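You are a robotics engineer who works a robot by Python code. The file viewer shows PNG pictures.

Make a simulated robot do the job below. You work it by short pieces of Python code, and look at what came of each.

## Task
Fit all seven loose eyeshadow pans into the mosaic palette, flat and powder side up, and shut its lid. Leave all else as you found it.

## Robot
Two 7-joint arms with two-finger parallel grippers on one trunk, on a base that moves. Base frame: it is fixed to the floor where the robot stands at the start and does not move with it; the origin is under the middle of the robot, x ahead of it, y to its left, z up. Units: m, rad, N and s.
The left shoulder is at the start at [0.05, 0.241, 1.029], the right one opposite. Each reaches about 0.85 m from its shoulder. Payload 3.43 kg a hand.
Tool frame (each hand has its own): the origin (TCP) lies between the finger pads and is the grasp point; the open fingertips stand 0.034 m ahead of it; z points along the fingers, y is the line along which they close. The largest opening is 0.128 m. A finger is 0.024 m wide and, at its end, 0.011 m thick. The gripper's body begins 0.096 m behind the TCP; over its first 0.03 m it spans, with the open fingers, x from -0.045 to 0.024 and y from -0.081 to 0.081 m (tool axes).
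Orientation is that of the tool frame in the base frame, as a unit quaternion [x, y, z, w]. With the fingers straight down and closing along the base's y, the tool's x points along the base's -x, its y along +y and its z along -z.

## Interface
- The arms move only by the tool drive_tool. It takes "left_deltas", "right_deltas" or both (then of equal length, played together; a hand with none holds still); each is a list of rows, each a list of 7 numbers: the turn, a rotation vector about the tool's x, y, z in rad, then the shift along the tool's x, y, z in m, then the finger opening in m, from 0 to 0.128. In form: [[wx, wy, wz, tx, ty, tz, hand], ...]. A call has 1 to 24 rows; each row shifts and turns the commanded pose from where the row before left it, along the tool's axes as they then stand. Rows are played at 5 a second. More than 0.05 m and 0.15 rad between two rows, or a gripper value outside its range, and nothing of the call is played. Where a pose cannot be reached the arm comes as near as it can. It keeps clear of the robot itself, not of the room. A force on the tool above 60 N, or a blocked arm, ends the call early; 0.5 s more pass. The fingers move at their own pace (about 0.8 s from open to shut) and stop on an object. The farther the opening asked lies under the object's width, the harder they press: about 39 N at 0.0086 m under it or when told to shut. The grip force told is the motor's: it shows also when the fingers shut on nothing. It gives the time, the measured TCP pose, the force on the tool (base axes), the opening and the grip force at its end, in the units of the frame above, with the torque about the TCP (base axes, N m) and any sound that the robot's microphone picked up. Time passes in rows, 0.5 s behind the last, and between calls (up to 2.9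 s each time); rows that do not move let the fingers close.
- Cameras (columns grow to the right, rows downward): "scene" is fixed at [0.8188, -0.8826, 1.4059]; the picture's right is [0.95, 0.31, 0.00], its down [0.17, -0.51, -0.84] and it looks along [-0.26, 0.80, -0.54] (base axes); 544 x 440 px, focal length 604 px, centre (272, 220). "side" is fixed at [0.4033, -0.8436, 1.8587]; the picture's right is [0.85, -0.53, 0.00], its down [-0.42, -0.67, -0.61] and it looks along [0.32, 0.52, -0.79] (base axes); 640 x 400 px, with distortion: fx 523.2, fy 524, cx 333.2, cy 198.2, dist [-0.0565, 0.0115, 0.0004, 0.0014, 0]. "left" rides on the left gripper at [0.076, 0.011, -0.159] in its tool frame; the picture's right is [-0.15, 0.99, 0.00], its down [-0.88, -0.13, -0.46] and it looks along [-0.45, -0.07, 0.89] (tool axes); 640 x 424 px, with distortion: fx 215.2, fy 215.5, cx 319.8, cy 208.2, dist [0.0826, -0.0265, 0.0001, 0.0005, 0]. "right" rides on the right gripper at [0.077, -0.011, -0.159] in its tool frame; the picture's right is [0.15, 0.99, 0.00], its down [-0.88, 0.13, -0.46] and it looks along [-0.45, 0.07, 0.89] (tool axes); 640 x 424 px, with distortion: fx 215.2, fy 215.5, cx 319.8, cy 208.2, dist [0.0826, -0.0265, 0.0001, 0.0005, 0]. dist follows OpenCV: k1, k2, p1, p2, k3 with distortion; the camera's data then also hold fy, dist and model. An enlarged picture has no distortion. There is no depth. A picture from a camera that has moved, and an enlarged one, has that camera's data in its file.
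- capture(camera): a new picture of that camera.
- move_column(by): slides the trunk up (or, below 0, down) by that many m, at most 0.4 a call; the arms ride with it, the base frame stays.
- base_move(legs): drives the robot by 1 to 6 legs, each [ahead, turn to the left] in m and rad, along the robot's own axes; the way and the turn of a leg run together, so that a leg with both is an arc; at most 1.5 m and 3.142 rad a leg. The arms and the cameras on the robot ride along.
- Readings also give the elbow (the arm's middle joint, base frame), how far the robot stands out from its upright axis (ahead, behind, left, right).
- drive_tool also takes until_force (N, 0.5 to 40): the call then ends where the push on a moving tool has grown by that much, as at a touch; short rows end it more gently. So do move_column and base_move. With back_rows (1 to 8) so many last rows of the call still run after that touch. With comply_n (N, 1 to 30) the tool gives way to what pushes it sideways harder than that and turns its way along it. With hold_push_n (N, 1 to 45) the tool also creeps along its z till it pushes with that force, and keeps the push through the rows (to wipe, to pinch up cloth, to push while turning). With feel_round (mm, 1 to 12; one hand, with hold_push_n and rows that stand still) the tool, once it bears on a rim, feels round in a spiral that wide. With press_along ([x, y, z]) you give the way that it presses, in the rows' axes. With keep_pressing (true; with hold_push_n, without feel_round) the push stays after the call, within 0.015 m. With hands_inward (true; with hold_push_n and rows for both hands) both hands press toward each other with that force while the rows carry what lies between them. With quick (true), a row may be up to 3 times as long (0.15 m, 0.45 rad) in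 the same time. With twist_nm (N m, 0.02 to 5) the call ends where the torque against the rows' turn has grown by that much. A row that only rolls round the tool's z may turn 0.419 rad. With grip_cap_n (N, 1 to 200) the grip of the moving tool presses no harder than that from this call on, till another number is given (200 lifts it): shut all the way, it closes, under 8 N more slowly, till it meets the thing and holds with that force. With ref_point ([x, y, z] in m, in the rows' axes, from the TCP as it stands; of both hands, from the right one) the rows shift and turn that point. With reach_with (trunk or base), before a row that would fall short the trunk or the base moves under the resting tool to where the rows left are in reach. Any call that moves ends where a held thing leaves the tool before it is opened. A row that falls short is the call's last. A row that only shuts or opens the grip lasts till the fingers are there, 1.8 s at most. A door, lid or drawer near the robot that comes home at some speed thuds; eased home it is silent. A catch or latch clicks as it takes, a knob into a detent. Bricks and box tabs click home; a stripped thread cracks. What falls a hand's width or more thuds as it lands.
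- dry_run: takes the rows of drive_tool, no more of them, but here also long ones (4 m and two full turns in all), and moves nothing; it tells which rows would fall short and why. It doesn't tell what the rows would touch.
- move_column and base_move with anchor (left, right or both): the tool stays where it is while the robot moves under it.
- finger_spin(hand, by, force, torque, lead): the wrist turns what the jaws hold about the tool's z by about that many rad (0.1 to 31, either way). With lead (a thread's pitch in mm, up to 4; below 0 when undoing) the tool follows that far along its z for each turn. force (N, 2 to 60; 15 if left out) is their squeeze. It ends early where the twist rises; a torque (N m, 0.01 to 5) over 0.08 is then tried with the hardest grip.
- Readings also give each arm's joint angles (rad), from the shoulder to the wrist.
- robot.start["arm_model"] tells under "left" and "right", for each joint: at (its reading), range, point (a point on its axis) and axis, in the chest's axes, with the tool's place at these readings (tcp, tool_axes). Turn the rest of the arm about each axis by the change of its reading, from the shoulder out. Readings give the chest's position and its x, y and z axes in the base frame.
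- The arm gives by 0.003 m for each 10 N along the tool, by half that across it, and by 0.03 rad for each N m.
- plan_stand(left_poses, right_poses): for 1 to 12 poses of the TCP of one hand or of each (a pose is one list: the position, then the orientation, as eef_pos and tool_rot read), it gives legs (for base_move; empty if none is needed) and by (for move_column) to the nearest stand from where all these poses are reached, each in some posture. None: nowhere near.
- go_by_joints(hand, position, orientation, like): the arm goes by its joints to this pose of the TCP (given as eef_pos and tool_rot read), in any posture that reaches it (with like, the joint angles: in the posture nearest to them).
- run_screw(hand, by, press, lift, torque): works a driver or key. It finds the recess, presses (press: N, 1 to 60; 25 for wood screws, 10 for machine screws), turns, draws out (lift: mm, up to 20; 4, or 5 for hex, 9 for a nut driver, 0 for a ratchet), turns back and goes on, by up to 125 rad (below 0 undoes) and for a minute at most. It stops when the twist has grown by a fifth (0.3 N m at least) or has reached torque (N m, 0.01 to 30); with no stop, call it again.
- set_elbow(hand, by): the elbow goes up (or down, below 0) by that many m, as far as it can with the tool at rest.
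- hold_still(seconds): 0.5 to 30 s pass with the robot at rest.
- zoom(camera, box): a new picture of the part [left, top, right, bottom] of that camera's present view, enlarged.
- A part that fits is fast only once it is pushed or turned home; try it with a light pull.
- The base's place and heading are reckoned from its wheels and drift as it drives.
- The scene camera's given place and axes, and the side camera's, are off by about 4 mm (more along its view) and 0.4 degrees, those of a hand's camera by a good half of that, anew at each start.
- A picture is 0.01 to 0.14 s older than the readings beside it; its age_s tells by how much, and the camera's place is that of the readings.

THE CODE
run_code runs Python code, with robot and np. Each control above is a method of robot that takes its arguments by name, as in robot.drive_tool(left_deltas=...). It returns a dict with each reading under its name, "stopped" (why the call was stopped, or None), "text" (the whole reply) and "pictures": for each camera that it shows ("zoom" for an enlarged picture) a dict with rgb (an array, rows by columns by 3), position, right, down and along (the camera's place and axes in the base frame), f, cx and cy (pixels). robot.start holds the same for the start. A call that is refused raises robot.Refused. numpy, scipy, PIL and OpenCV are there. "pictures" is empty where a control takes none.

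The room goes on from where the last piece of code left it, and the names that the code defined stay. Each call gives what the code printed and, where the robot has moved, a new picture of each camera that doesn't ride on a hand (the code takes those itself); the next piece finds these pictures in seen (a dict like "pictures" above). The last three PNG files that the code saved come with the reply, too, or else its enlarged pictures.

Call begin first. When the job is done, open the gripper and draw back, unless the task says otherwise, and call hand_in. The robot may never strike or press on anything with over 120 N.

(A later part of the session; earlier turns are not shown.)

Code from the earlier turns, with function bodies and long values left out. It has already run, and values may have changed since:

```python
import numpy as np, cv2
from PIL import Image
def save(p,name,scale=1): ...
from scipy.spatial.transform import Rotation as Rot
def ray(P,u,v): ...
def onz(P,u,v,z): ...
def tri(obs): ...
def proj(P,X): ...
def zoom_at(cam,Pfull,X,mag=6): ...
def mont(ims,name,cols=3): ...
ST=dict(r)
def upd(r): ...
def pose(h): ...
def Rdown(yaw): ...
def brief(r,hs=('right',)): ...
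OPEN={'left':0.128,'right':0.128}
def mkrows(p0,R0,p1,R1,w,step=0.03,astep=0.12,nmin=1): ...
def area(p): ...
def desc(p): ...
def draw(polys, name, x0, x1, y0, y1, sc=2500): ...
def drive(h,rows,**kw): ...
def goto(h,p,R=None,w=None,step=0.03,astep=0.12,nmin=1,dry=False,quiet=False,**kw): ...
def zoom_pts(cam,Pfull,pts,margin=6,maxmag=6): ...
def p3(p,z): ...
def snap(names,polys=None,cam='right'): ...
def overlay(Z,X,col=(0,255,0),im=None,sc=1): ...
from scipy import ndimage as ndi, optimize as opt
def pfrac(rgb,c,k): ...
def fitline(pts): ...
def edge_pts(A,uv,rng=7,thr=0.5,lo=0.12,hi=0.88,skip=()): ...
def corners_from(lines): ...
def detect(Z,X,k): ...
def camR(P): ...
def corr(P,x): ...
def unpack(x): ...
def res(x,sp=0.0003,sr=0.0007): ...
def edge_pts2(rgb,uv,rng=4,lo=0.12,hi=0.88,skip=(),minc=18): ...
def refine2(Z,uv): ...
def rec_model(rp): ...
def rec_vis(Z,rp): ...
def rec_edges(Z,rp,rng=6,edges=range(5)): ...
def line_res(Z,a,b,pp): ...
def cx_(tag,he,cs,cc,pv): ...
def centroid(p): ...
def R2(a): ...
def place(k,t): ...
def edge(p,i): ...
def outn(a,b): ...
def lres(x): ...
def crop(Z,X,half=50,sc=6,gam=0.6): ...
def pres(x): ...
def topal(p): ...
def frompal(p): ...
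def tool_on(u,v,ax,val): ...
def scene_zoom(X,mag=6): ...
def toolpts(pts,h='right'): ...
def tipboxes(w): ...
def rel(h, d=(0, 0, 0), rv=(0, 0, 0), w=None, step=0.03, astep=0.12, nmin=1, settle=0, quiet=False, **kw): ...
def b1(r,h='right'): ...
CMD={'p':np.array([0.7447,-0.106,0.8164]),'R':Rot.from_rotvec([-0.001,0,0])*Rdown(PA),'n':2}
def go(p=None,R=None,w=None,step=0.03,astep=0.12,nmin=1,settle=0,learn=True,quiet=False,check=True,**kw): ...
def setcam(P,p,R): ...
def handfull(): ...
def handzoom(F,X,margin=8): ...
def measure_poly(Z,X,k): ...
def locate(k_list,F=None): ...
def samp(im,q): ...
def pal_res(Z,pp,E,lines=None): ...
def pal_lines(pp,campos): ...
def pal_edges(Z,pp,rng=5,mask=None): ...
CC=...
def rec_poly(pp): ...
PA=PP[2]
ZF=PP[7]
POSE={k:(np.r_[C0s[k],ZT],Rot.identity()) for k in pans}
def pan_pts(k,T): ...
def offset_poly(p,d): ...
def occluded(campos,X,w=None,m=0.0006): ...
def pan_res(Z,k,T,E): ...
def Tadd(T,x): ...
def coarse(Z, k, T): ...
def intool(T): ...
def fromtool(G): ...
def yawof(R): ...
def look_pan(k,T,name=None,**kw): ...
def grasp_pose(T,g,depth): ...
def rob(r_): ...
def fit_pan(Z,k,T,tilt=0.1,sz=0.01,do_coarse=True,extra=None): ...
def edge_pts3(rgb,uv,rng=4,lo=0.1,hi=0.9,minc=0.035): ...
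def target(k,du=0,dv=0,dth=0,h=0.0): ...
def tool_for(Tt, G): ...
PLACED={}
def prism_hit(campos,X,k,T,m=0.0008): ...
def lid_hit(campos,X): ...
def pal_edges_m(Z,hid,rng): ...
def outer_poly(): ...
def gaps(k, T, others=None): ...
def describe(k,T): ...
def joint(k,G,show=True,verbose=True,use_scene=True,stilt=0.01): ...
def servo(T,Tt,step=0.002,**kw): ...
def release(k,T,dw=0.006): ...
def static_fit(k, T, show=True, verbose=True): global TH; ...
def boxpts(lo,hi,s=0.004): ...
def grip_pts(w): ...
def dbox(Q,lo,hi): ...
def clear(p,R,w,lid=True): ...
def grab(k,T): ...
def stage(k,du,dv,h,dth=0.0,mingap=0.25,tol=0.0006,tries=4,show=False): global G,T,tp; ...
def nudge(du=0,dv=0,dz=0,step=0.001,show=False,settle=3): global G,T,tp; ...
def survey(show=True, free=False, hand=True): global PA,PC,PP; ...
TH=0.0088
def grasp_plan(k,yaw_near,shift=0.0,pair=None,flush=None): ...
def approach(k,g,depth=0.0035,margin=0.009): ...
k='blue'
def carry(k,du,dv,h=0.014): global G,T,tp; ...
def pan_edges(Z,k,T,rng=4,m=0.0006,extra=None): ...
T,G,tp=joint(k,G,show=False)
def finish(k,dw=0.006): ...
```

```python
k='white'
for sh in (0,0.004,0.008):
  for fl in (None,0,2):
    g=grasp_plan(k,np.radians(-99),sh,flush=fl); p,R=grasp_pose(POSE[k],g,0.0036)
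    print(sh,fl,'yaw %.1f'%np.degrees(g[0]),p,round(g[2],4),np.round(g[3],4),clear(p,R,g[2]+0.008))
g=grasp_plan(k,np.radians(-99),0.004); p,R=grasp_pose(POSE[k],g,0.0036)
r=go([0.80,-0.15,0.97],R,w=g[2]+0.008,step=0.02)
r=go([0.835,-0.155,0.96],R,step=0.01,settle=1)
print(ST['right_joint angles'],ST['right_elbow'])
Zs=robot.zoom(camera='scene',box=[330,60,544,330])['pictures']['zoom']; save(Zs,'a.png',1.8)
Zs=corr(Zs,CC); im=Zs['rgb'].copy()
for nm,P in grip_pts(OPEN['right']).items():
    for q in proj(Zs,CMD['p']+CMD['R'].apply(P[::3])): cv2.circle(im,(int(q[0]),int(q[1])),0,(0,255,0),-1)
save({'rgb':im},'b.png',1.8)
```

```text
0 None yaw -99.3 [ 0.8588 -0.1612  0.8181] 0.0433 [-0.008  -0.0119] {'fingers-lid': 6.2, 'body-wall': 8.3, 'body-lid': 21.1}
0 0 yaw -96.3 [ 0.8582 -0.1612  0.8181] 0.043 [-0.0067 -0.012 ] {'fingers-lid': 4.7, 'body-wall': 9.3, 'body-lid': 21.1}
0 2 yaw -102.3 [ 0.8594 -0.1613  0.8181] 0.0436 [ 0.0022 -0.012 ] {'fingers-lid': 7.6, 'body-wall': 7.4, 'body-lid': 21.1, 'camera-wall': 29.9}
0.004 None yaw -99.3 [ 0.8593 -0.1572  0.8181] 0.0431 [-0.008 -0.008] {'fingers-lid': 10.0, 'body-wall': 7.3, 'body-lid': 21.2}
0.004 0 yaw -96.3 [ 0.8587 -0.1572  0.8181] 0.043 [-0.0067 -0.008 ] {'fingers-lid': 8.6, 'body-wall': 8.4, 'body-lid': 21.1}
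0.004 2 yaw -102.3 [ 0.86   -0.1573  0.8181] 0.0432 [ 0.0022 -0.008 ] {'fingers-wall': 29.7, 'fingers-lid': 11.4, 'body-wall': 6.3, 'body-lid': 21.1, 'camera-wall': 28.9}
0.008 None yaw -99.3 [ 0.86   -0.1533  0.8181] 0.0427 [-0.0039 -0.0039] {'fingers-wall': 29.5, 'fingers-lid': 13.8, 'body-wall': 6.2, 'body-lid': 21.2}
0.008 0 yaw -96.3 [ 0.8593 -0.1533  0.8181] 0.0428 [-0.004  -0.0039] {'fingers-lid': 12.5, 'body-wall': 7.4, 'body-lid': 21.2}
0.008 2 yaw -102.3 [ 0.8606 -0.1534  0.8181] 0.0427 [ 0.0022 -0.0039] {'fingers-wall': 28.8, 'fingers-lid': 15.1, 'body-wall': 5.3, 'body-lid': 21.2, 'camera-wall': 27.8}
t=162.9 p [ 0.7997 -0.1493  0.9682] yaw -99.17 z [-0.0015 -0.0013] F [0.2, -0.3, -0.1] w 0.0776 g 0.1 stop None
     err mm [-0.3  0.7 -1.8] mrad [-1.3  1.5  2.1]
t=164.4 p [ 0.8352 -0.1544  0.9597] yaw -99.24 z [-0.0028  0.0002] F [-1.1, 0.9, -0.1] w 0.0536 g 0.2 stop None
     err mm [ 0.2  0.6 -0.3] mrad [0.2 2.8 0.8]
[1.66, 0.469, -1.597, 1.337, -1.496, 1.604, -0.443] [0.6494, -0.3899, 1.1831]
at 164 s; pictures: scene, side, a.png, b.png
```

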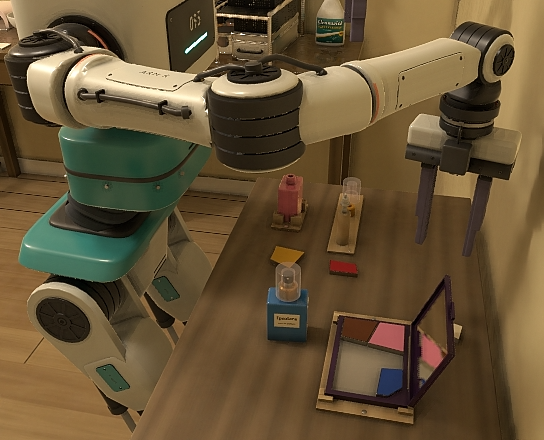

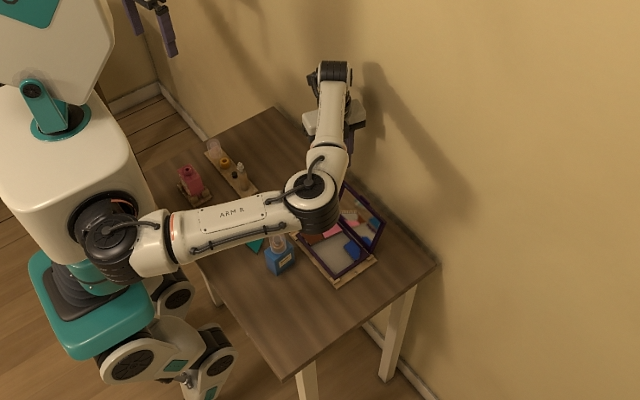

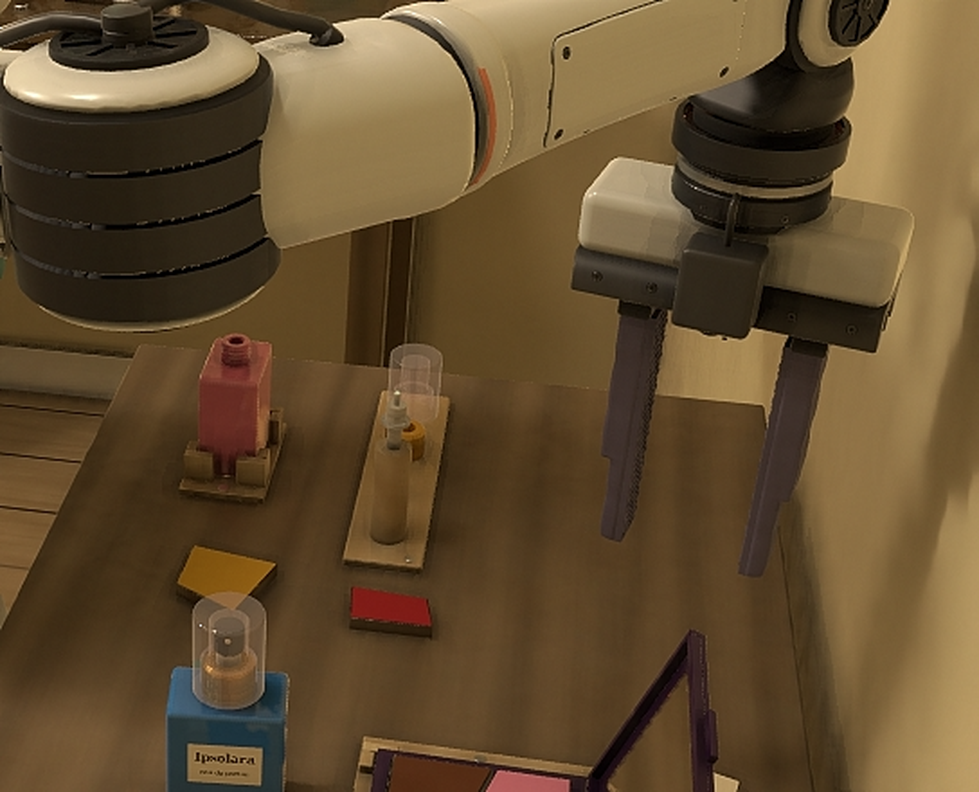

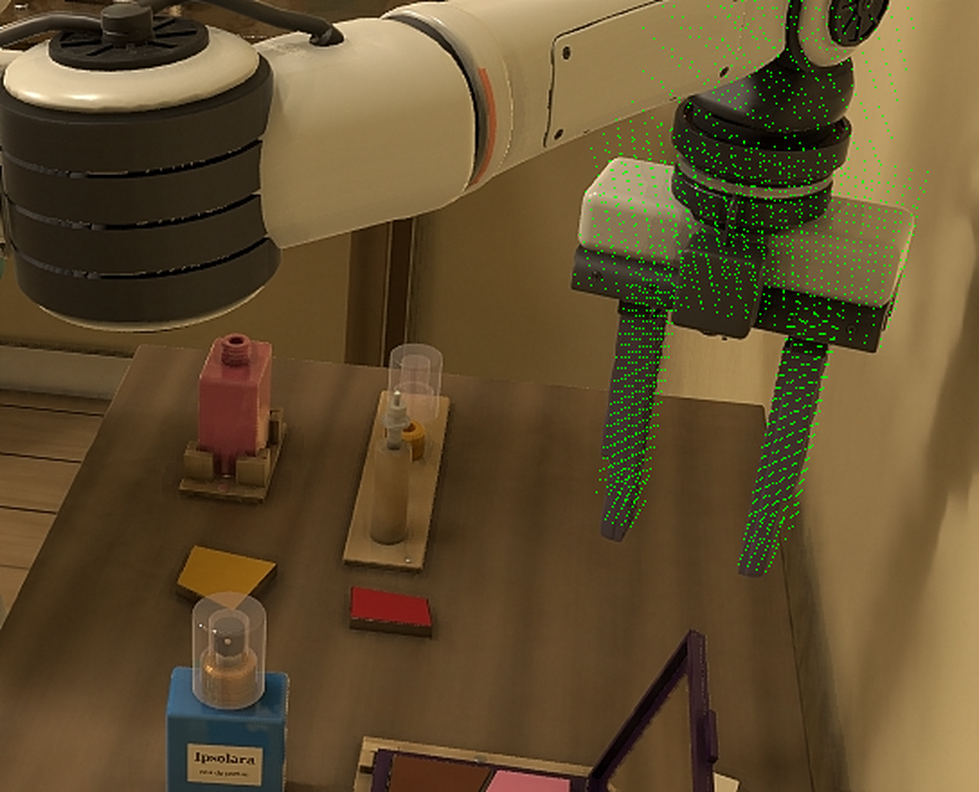

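```python
offw=R.apply([0,-0.003,0]); print(offw,clear(p+offw,R,g[2]+0.013))
r=go(np.r_[(p+offw)[:2],0.96],R,w=g[2]+0.013,step=0.005,until_force=4)
assert not r['stopped']
r=go(p+offw+[0,0,0.012],R,step=0.01,settle=2,until_force=4)
assert not r['stopped']
T=look_pan(k,POSE[k],'a.png',tilt=0.001,sz=0.001)
Zs=robot.zoom(camera='scene',box=[380,200,544,380])['pictures']['zoom']; save(Zs,'b.png',1.6)
```

```text
[-0.003   0.0005  0.    ] {'fingers-lid': 11.5, 'body-wall': 10.2, 'body-lid': 21.1}
t=165.9 p [ 0.8575 -0.1562  0.9597] yaw -99.33 z [-0.0028  0.0002] F [0.6, 1.1, 0.5] w 0.0564 g 0.1 stop None
     err mm [ 1.1  0.6 -0.3] mrad [ 0.2  2.8 -0.7]
t=171.7 p [ 0.8566 -0.1589  0.8296] yaw -99.24 z [-0.0028  0.0002] F [0.0, 0.7, 0.2] w 0.0564 g 0.1 stop None
     err mm [ 0.2 -2.1 -0.5] mrad [0.2 2.8 0.8]
white world [ 0.8601 -0.1604  0.7886] yaw 0.08 tilt deg [0.01 0.02] | in tool mm [-2.67  4.24 41.41] depth -5.41 {0: (53, 0.7), 1: (81, -0.5), 2: (41, 0.4), 3: (83, -0.6)}
at 172 s; pictures: scene, side, a.png, b.png
```

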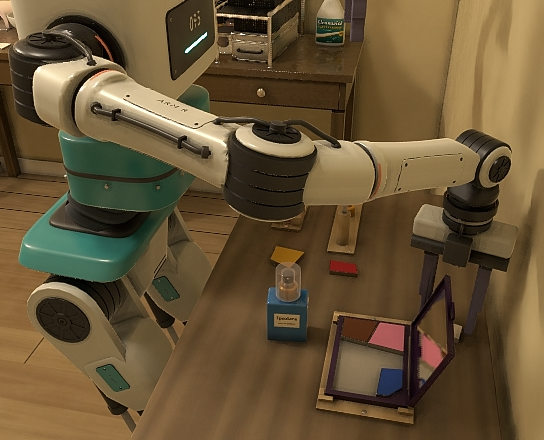

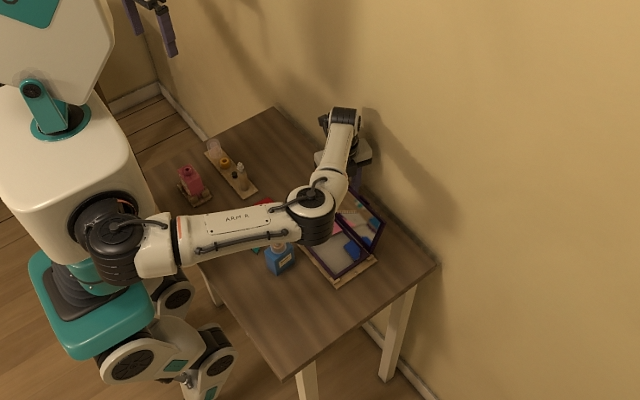

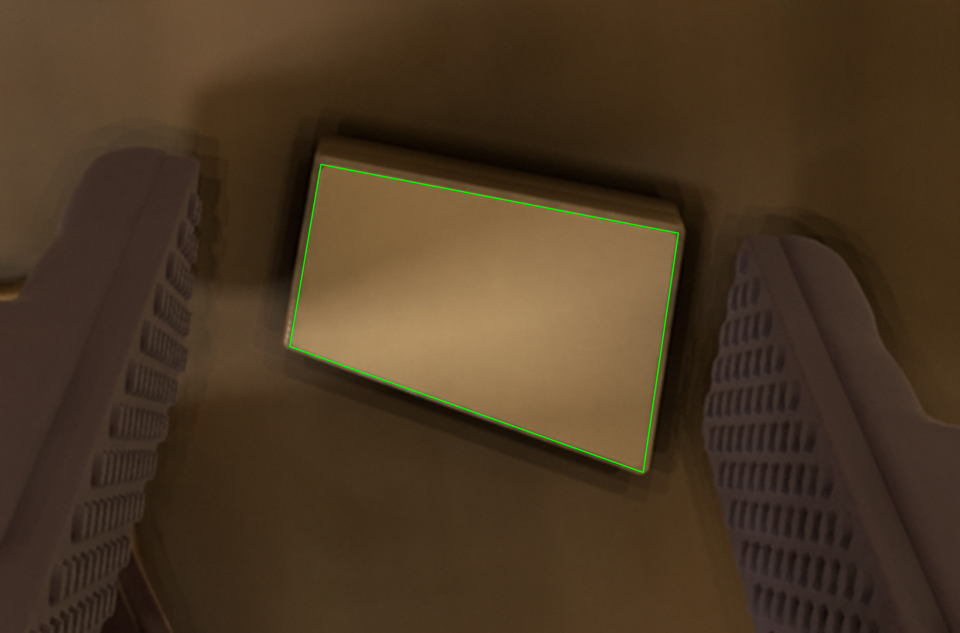

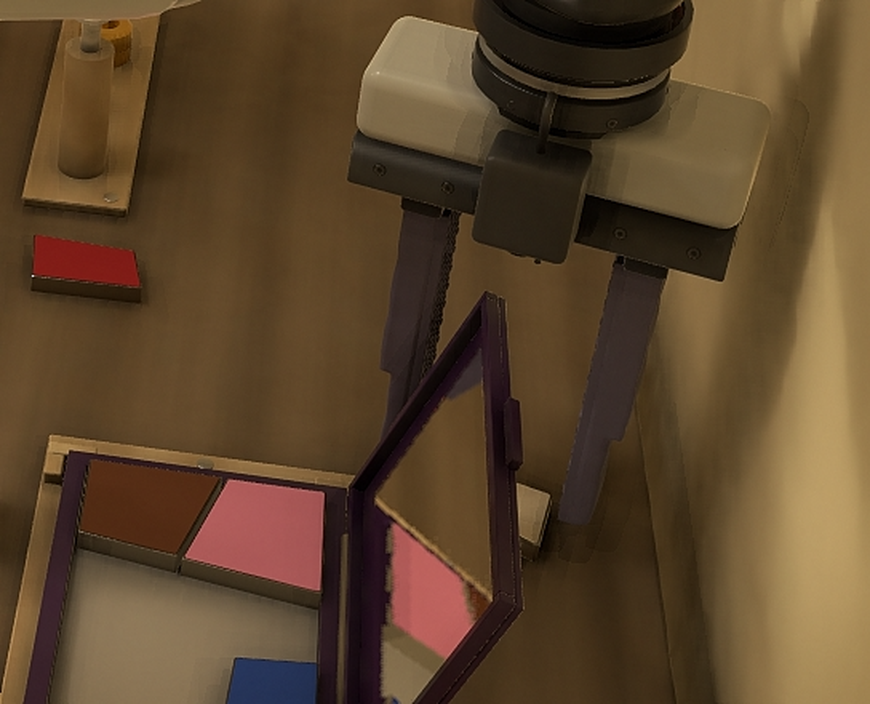

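```python
T=(np.r_[T[0][:2],0.7868],T[1])
T=look_pan(k,T,tilt=0.001,sz=0.00003,do_coarse=False)
p,R=grasp_pose(T,g,0.0036); p=p+R.apply([0,-0.003,0]); print(p-CMD['p'])
r=go(p,R,step=0.002,settle=2,learn=False,check=False,until_force=4)
assert not r['stopped']
T=look_pan(k,T,tilt=0.001,sz=0.00003,do_coarse=False)
r=go(w=0.0,nmin=3,settle=2,grip_cap_n=10,learn=False)
T=(T[0]+CMD['R'].apply([0,-0.0035,0]),T[1])
T=look_pan(k,T,tilt=0.001,sz=0.00003); G=intool(T)
r=go(CMD['p']+[-0.002,0.002,0.012],step=0.004,settle=1,learn=False)
T=look_pan(k,fromtool(G),'a.png',tilt=0.001,sz=0.00003,do_coarse=False); G=intool(T)
Zs=robot.zoom(camera='scene',box=[410,280,500,353])['pictures']['zoom']; save(Zs,'b.png',1.6)
```

```text
white world [ 0.8601 -0.1611  0.7868] yaw -0.05 tilt deg [0.   0.03] | in tool mm [-3.39  4.32 43.23] depth -7.23 {0: (53, -0.6), 1: (80, -0.9), 2: (40, -0.4), 3: (82, -1.3)}
[ 0.0003  0.0006 -0.0108]
t=173.5 p [ 0.857  -0.1559  0.8181] yaw -99.24 z [-0.0028  0.0002] F [0.3, 0.1, -0.4] w 0.0564 g 0.1 stop None
     err mm [ 0.4  0.6 -1.1] mrad [0.2 2.8 1.7]
white world [ 0.8608 -0.1617  0.7868] yaw -0.13 tilt deg [0.   0.03] | in tool mm [-4.44  4.91 32.39] depth 3.61 {0: (54, -0.4), 1: (83, -0.7), 2: (41, -0.1), 3: (85, -0.9)}
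t=175.9 p [ 0.857  -0.1558  0.8181] yaw -99.24 z [-0.0028  0.0002] F [-0.6, -0.2, 1.1] w 0.0423 g 10.6 stop None
     err mm [ 0.4  0.7 -1.1] mrad [0.2 2.8 1.7]
white world [ 0.8575 -0.1616  0.7846] yaw -2.55 tilt deg [0.01 0.04] | in tool mm [-4.85  1.66 34.57] depth 1.43 {0: (12, -0.2), 1: (52, -1.6), 2: (41, 0.6), 3: (85, -2.8)}
t=177.2 p [ 0.8539 -0.1546  0.829 ] yaw -99.24 z [-0.0028  0.0002] F [0.4, -0.5, -0.6] w 0.0423 g 10.4 stop None
     err mm [-0.7 -0.1 -2.2] mrad [0.2 2.8 1.7]
white world [ 0.8556 -0.1599  0.7966] yaw -2.40 tilt deg [0.01 0.03] | in tool mm [-5.16  1.77 34.57] depth 1.43 {0: (12, 0.1), 1: (45, -1.8), 2: (41, 0.3), 3: (85, -1.3)}
at 177 s; pictures: scene, side, a.png, b.png
```

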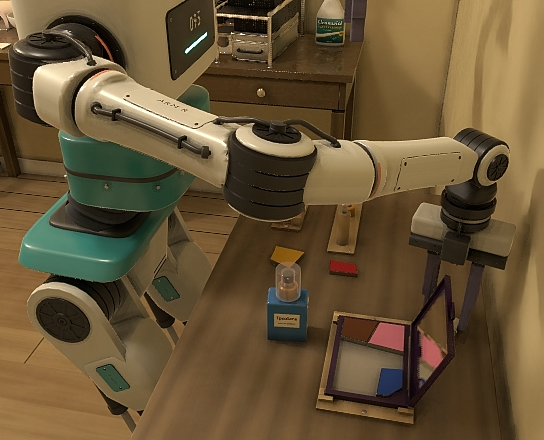

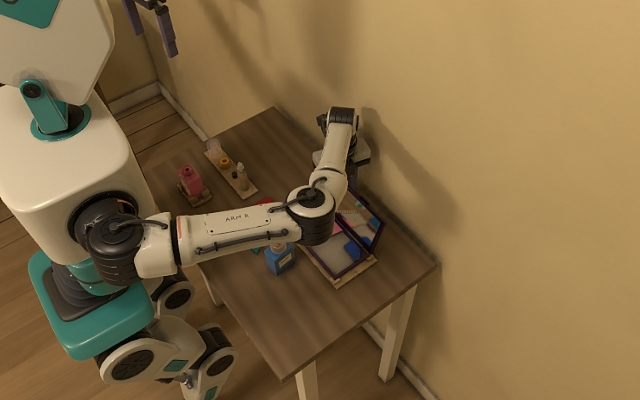

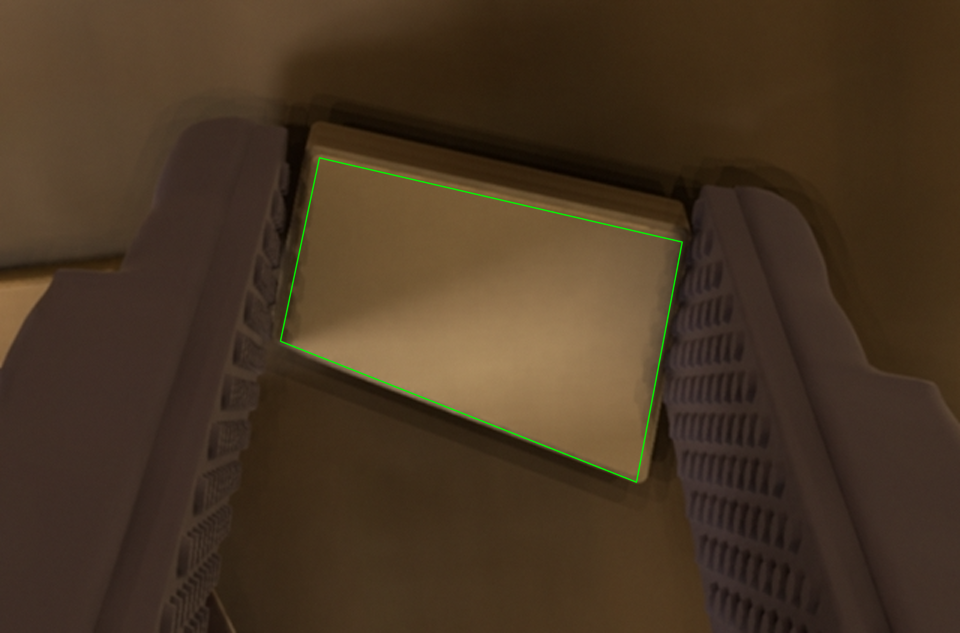

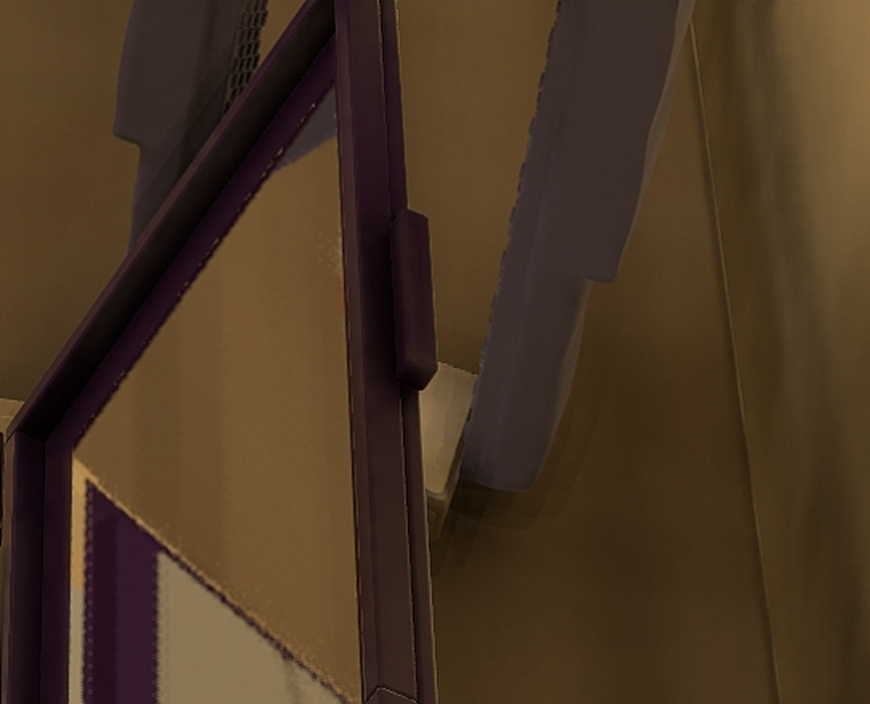

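```python
G=(G[0]+np.array([0.0009,-0.0001,-0.0022]),G[1])
r=go(CMD['p']+[-0.012,0.025,0.01],step=0.005)
r=go([CMD['p'][0]-0.005,CMD['p'][1],0.97],step=0.02)
r=go([0.77,-0.19,0.97],step=0.02)
p,R=tool_for(target(k,0.0025,0.002,h=0.014),G); print('clear',clear(p-[0,0,0.014],R,0.05))
go([p[0],p[1],0.97],R,step=0.02,astep=0.1,quiet=True)
go(p,R,step=0.015,settle=2)
T=fromtool(G); F=handfull(); Zh=handzoom(F,pan_pts(k,T),margin=14); Zs=scene_zoom(T[0])
def gam(Z,sc,g_=0.7): return np.uint8(255*(cv2.resize(Z['rgb'],None,fx=sc,fy=sc,interpolation=cv2.INTER_CUBIC)/255)**g_)
Image.fromarray(gam(Zh,2)).save('a.png'); Image.fromarray(gam(Zs,2)).save('b.png')
print((proj(Zh,pan_pts(k,T))+0.5)*2-0.5,(proj(Zs,pan_pts(k,T))+0.5)*2-0.5)
```

```text
t=178.9 p [ 0.8426 -0.1284  0.8404] yaw -99.24 z [-0.0028  0.0002] F [-0.3, -0.2, -0.3] w 0.0423 g 10.4 stop None
     err mm [-0.   1.1 -0.8] mrad [0.2 2.8 1.7]
t=180.6 p [ 0.8383 -0.1306  0.97  ] yaw -99.24 z [-0.0013  0.0015] F [-0.7, 0.4, 0.3] w 0.0423 g 10.6 stop None
     err mm [ 0.7 -1.3  0. ] mrad [1.5 0.9 1.5]
t=182.0 p [ 0.7709 -0.1892  0.9721] yaw -99.17 z [0.003  0.0026] F [0.9, -0.5, -0.1] w 0.0423 g 10.3 stop None
     err mm [0.9 0.8 2.1] mrad [ 2.3 -3.6  2.5]
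clear {}
t=188.6 p [ 0.7338 -0.3139  0.8401] yaw 11.71 z [-0.0024  0.0038] F [-0.2, -0.7, -0.4] w 0.0423 g 10.7 stop None
     err mm [-0.4 -1.3 -0.8] mrad [ 3.8  2.4 -0.6]
[[849.8315 640.3486]
 [911.6839 316.682 ]
 [422.3505 203.0495]
 [369.8097 450.4615]] [[709.6777 326.3895]
 [447.0531 307.8128]
 [403.9735 566.7655]
 [603.7735 597.4838]]
at 189 s; pictures: scene, side, a.png, b.png
```

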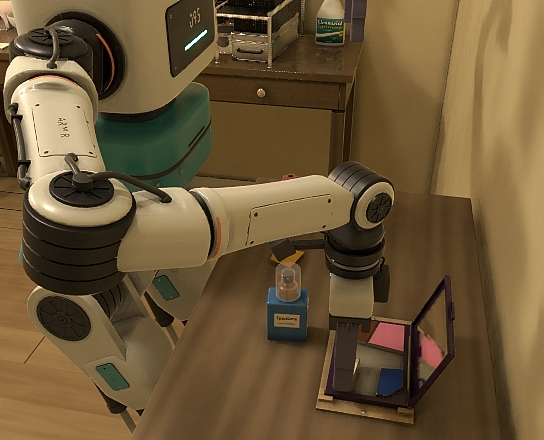

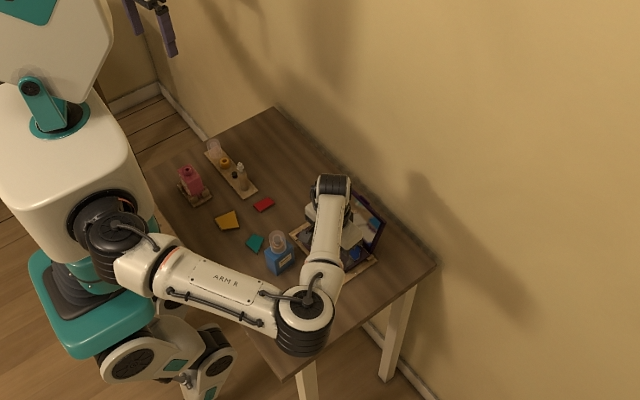

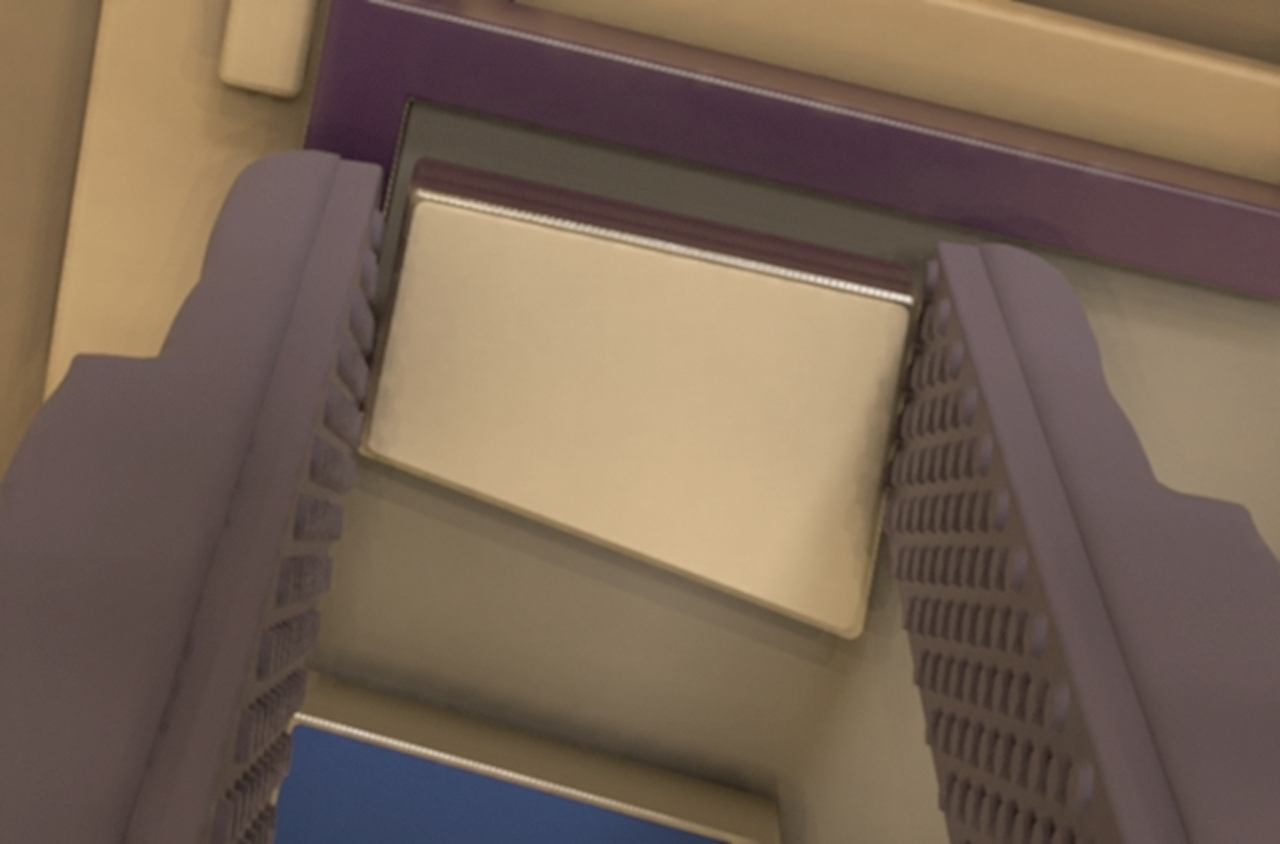

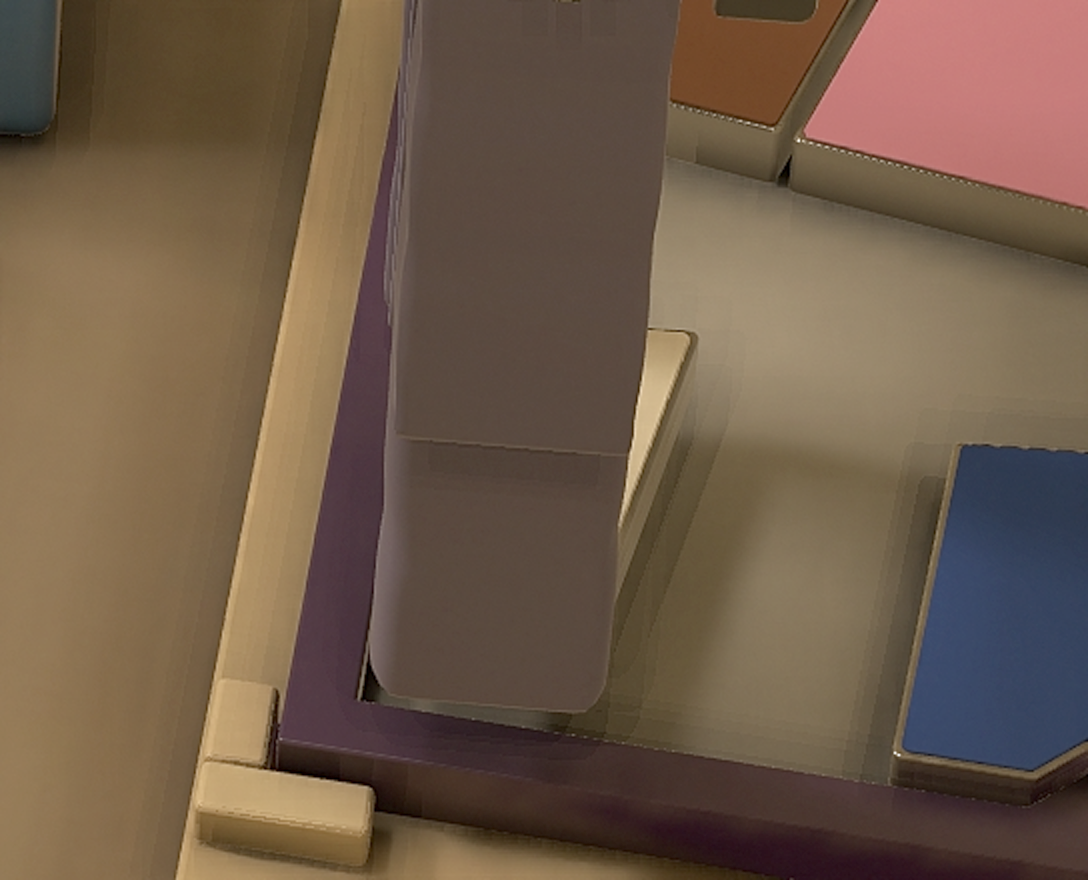

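```python
uvw=(np.array([(856,639),(910,307),(417,200),(369,450)])+0.5)/2-0.5
T0=fromtool(G)
s_=opt.least_squares(lambda x:np.r_[((proj(Zh,pan_pts(k,Tadd(T0,np.r_[x[:3],0,0,x[3]])))-uvw)/1.0).ravel(),x[2]/0.0005],np.zeros(4),x_scale=[.001]*3+[.02]); print(s_.x*1000,s_.fun.round(1))
T=Tadd(T0,np.r_[s_.x[:3],0,0,s_.x[3]]); G=intool(T); GW=G
_pan_edges=pan_edges
def pan_edges(Z,k2,T,rng=4,m=0.0006,extra=None):
    if k2=='white' and 'white' not in PLACED and np.linalg.norm(Z['position']-T[0])<0.3:
        X=pan_pts(k2,fromtool(GW)); uv=proj(Z,X)     # the held pan, as read by eye
        return {i:np.linspace(*edge(uv,i),8)[1:-1] for i in range(4)}
    return _pan_edges(Z,k2,T,rng,m,extra)
T,G,tp=joint(k,G,use_scene=False,show=False)
T,G,tp=joint(k,G)
```

```text
[-0.5493 -0.2379  0.5817 14.733 ] [-1.  -2.1  0.5  0.9  0.4  0.7  0.1  0.2  1.2]
 tool off mm [-0.81 -0.49 -1.38] mrad [ 2.5  2.7 -0.3] | grip change mm [-0. -0. -0.] deg [ 0. -0.  0.] depth 4.21
 hand {0: (6, -0.0), 1: (6, -0.0), 2: (6, 0.0), 3: (6, 0.0)} scene {}
 pal {'f2': (9, -0.0), 't4': (40, -0.3), 'o2': (48, 0.5)} {'pink': [-0.1, -0.5], 'brown': [-0.2, 0.3, -0.3, 0.8], 'blue': [-0.2, -0.1, -0.1, -0.2]}
white off nominal u 0.91 v 1.33 th 0.82 | height 13.07 tilt [ 0.14 -0.18] gaps {'N': 1.28, 'R': 1.79}
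 tool off mm [-0.88 -0.54 -1.47] mrad [ 3.4  1.5 -0.5] | grip change mm [ 0.02  0.   -0.02] deg [0.32 0.14 0.09] depth 4.24
 hand {0: (6, -0.1), 1: (6, 0.0), 2: (6, -0.0), 3: (6, -0.1)} scene {0: (4, 0.3), 3: (24, 0.1)}
 pal {'f2': (9, -0.1), 't4': (37, -0.4), 'o2': (48, 0.5)} {'pink': [0.0, -0.6], 'brown': [-0.4, 0.3, -0.2, 0.7], 'blue': [-0.2, -0.0, 0.0, -0.4]}
white off nominal u 0.85 v 1.31 th 0.72 | height 13.01 tilt [0.15 0.12] gaps {'N': 1.25, 'R': 1.8}
at 189 s; pictures: a.png, b.png
```

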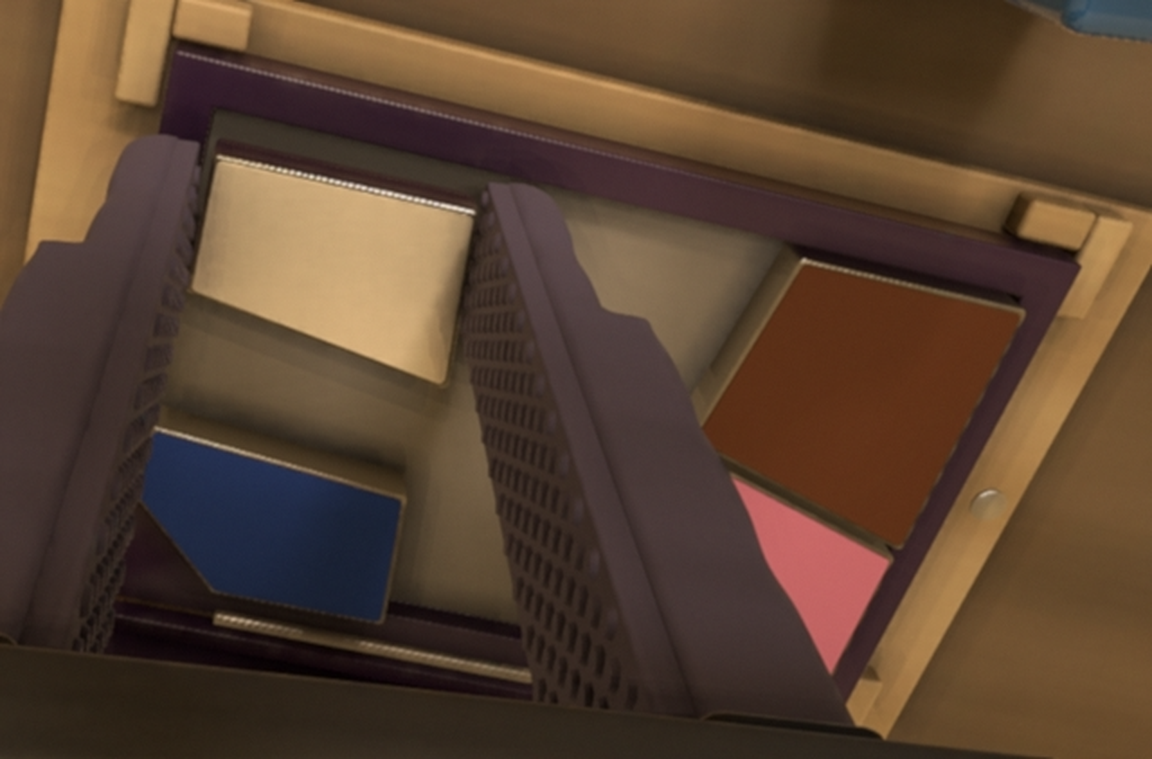

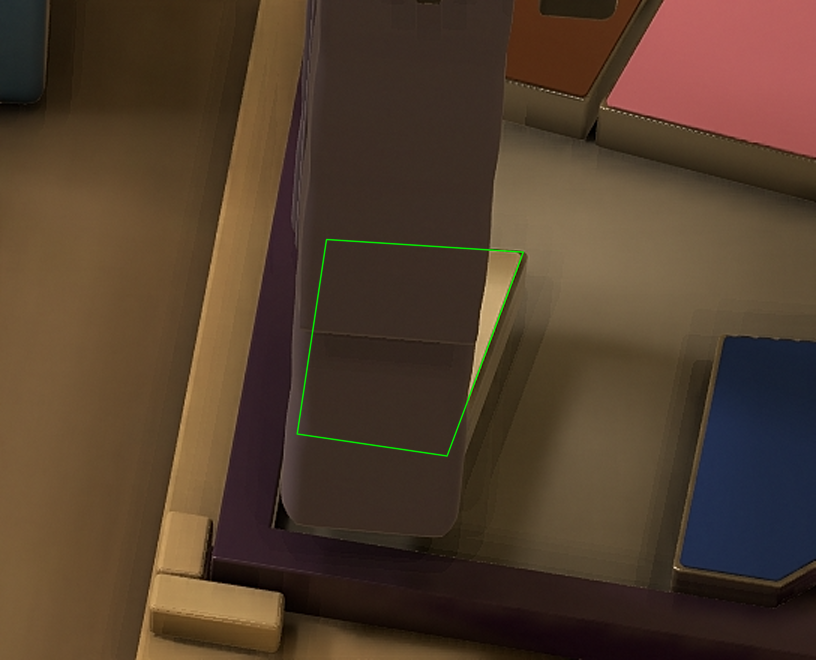

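```python
ok=stage(k,0.0016,0.0012,0.0068,mingap=1.1,tol=0.0015,tries=3)
if ok:
    r=nudge(0,0,-(T[0][2]-ZF-TH-0.003),step=0.0007)
```

```text
white off nominal u 1.41 v 2.16 th 0.18 | height 7.84 tilt [0.15 0.37] gaps {'N': 1.98, 'R': 2.77}
    F [-0.9, -0.3, -0.9] w 0.0423 depth 4.44
white off nominal u 2.56 v 1.90 th 0.16 | height 2.93 tilt [0.2  0.48] gaps {'N': 3.14, 'R': 2.52}
    F [0.2, -0.5, -0.6] w 0.0423 depth 4.40 tool off [ 0.06  0.29 -0.67] None
at 193 s; pictures: scene, side, 538_zoom.png, 539_zoom.png, 540_zoom.png
```

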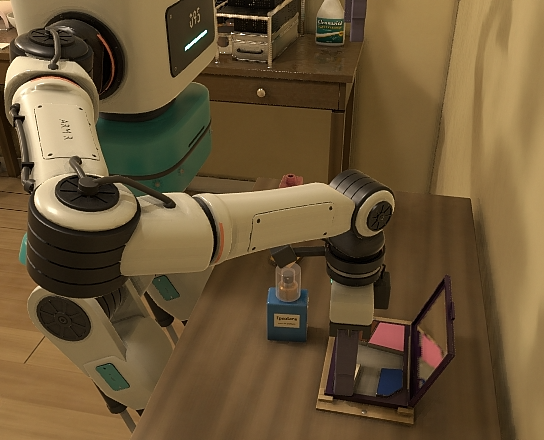

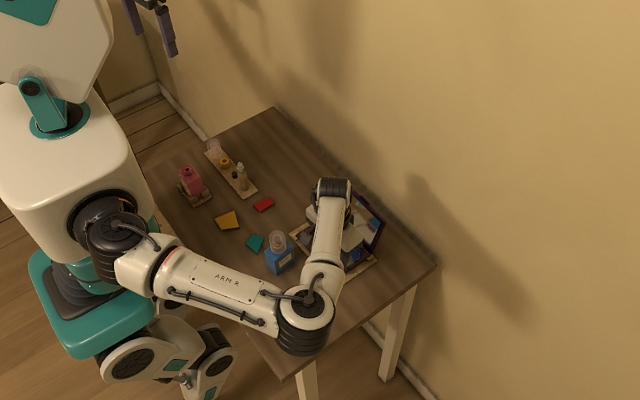

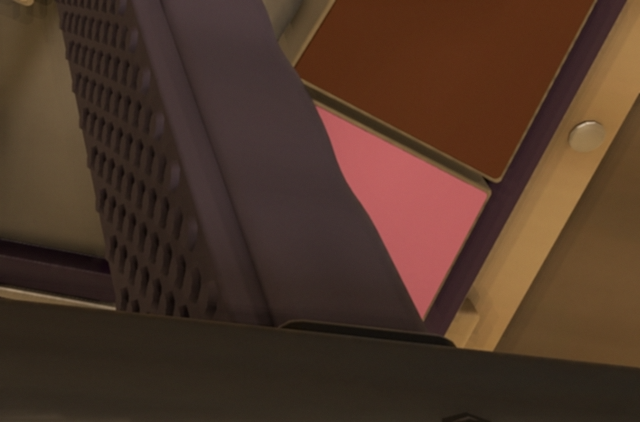

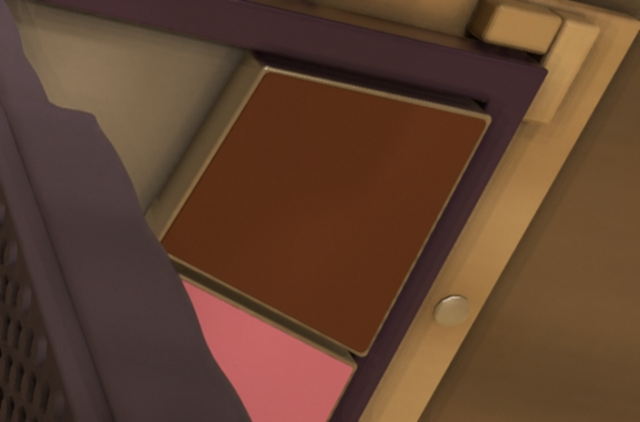

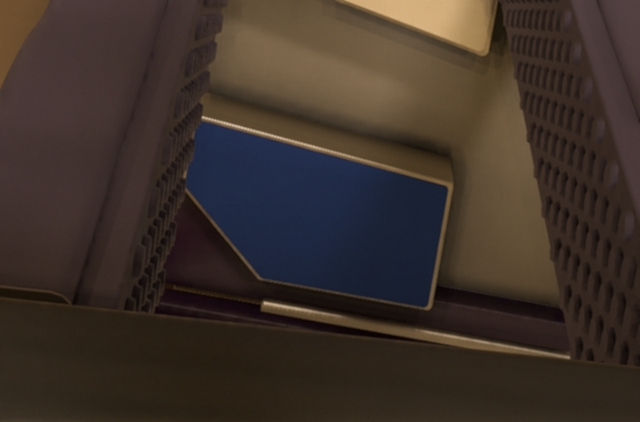

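```python
r=nudge(-0.002,-0.0019,-0.0012,step=0.0005)
gp=gaps(k,T)
if gp['N']>0.7 or gp['R']>0.7:
    r=nudge(-max(gp['N']-0.4,0)*0.0007,-max(gp['R']-0.4,0)*0.0007,-0.0003,step=0.0005,show=True)
```

```text
white off nominal u -0.26 v 0.16 th 0.12 | height 1.95 tilt [0.25 0.53] gaps {'N': 0.34, 'R': 0.8}
    F [0.1, -1.2, -0.5] w 0.0423 depth 4.47 tool off [-0.73  0.36 -0.51] None
white off nominal u -0.18 v 0.32 th 0.12 | height 2.01 tilt [0.24 0.55] gaps {'N': 0.42, 'R': 0.95}
    F [-0.1, -0.4, -0.6] w 0.0423 depth 4.49 tool off [-0.7   0.81 -0.18] None
at 196 s; pictures: scene, side, a.png, b.png
```

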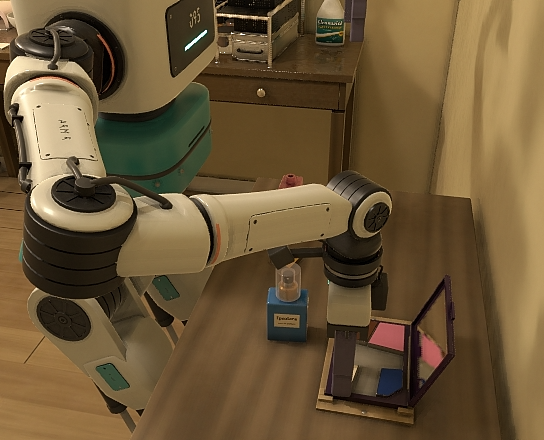

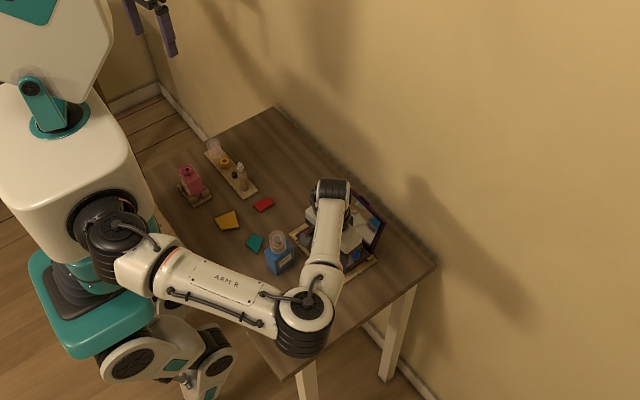

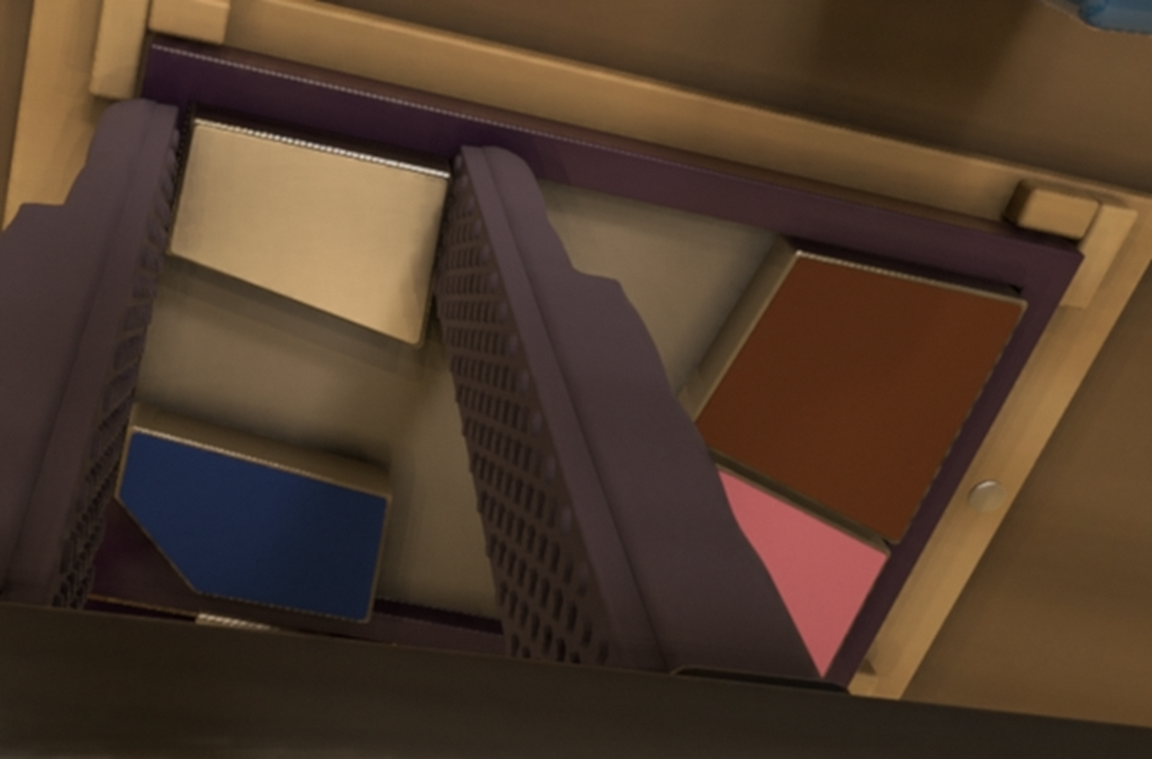

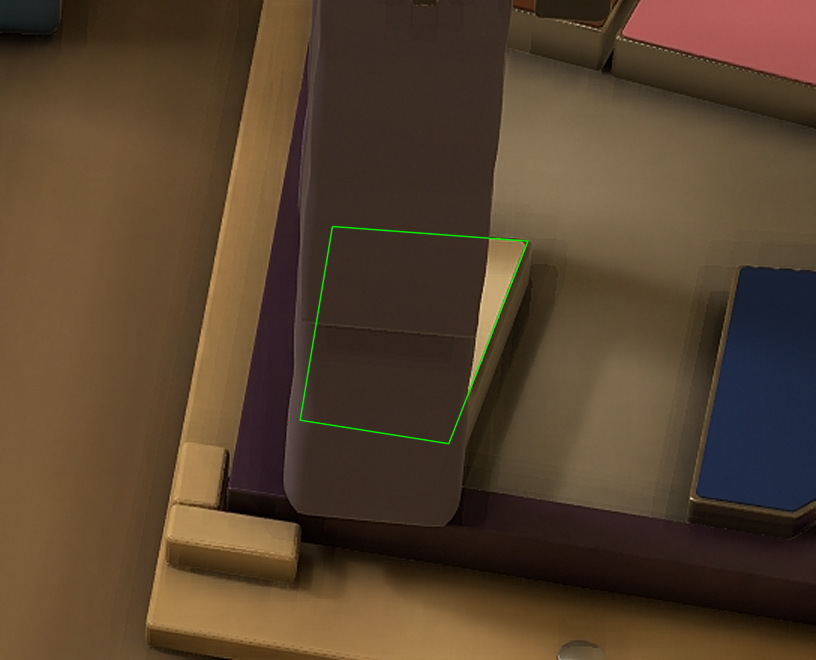

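```python
r=nudge(0,-0.0003,-0.0006,step=0.0005)
assert min(gaps(k,T).values())>-0.6 and T[0][2]-ZF-TH<0.003
Ts=finish(k)
```

```text
white off nominal u 0.08 v -0.42 th 0.06 | height 1.00 tilt [0.2  0.67] gaps {'N': 0.7, 'R': 0.23}
    F [-0.1, 0.6, 0.2] w 0.0423 depth 4.40 tool off [-0.45  0.36 -0.5 ] None
t=198.5 p [ 0.7327 -0.3145  0.8278] yaw 11.14 z [-0.0024  0.0038] F [0.0, -0.5, 0.0] w 0.0485 g 0.0 stop None
     err mm [-0.4  0.9  0.1] mrad [3.2 2.  2.2]
palette moved mm [ 0.07 -0.89] deg 0.20 [{'t0': -0.3, 'o3': 0.4}, {'t0': -0.4}, {'o2': -0.0}, {'o2': 0.0, 'o3': 0.5}, {'f0': 0.9, 'f2': 0.3, 't4': -1.6, 'o0': 0.3, 'o2': 0.2}]
pink off nominal u 0.42 v 0.30 th 0.15 | height -0.01 tilt [-0.   -0.01] gaps {'F': 0.08, 'L': 0.41, 'brown': 1.77}
     res hand [-0.1, -0.2, -0.2, -0.4] scene [0.2, -0.3, 0.2, -0.3]
brown off nominal u 0.08 v 0.59 th 0.13 | height 0.01 tilt [-0.   -0.01] gaps {'N': 0.51, 'L': 0.08, 'pink': 1.77}
     res hand [0.0, 0.1, 0.1, 0.4] scene [-1.6, 0.6, -0.4, 0.4]
blue off nominal u 0.40 v 0.09 th 0.04 | height 0.05 tilt [-0. -0.] gaps {'F': 0.23, 'R': 0.79, 'C': 0.38}
     res hand [-0.0, -0.3, 0.0, 0.2, -0.3] scene [0.1, 0.1, 0.0, -0.3, 0.2]
white off nominal u -0.06 v -0.27 th 0.10 | height 0.02 tilt [ 0. -0.] gaps {'N': 0.54, 'R': 0.36}
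     res hand [-0.4, 0.3, -0.4, -0.1] scene [-0.2, -0.1, -0.2, 0.2]
at 203 s; pictures: scene, side, a.png, b.png
```

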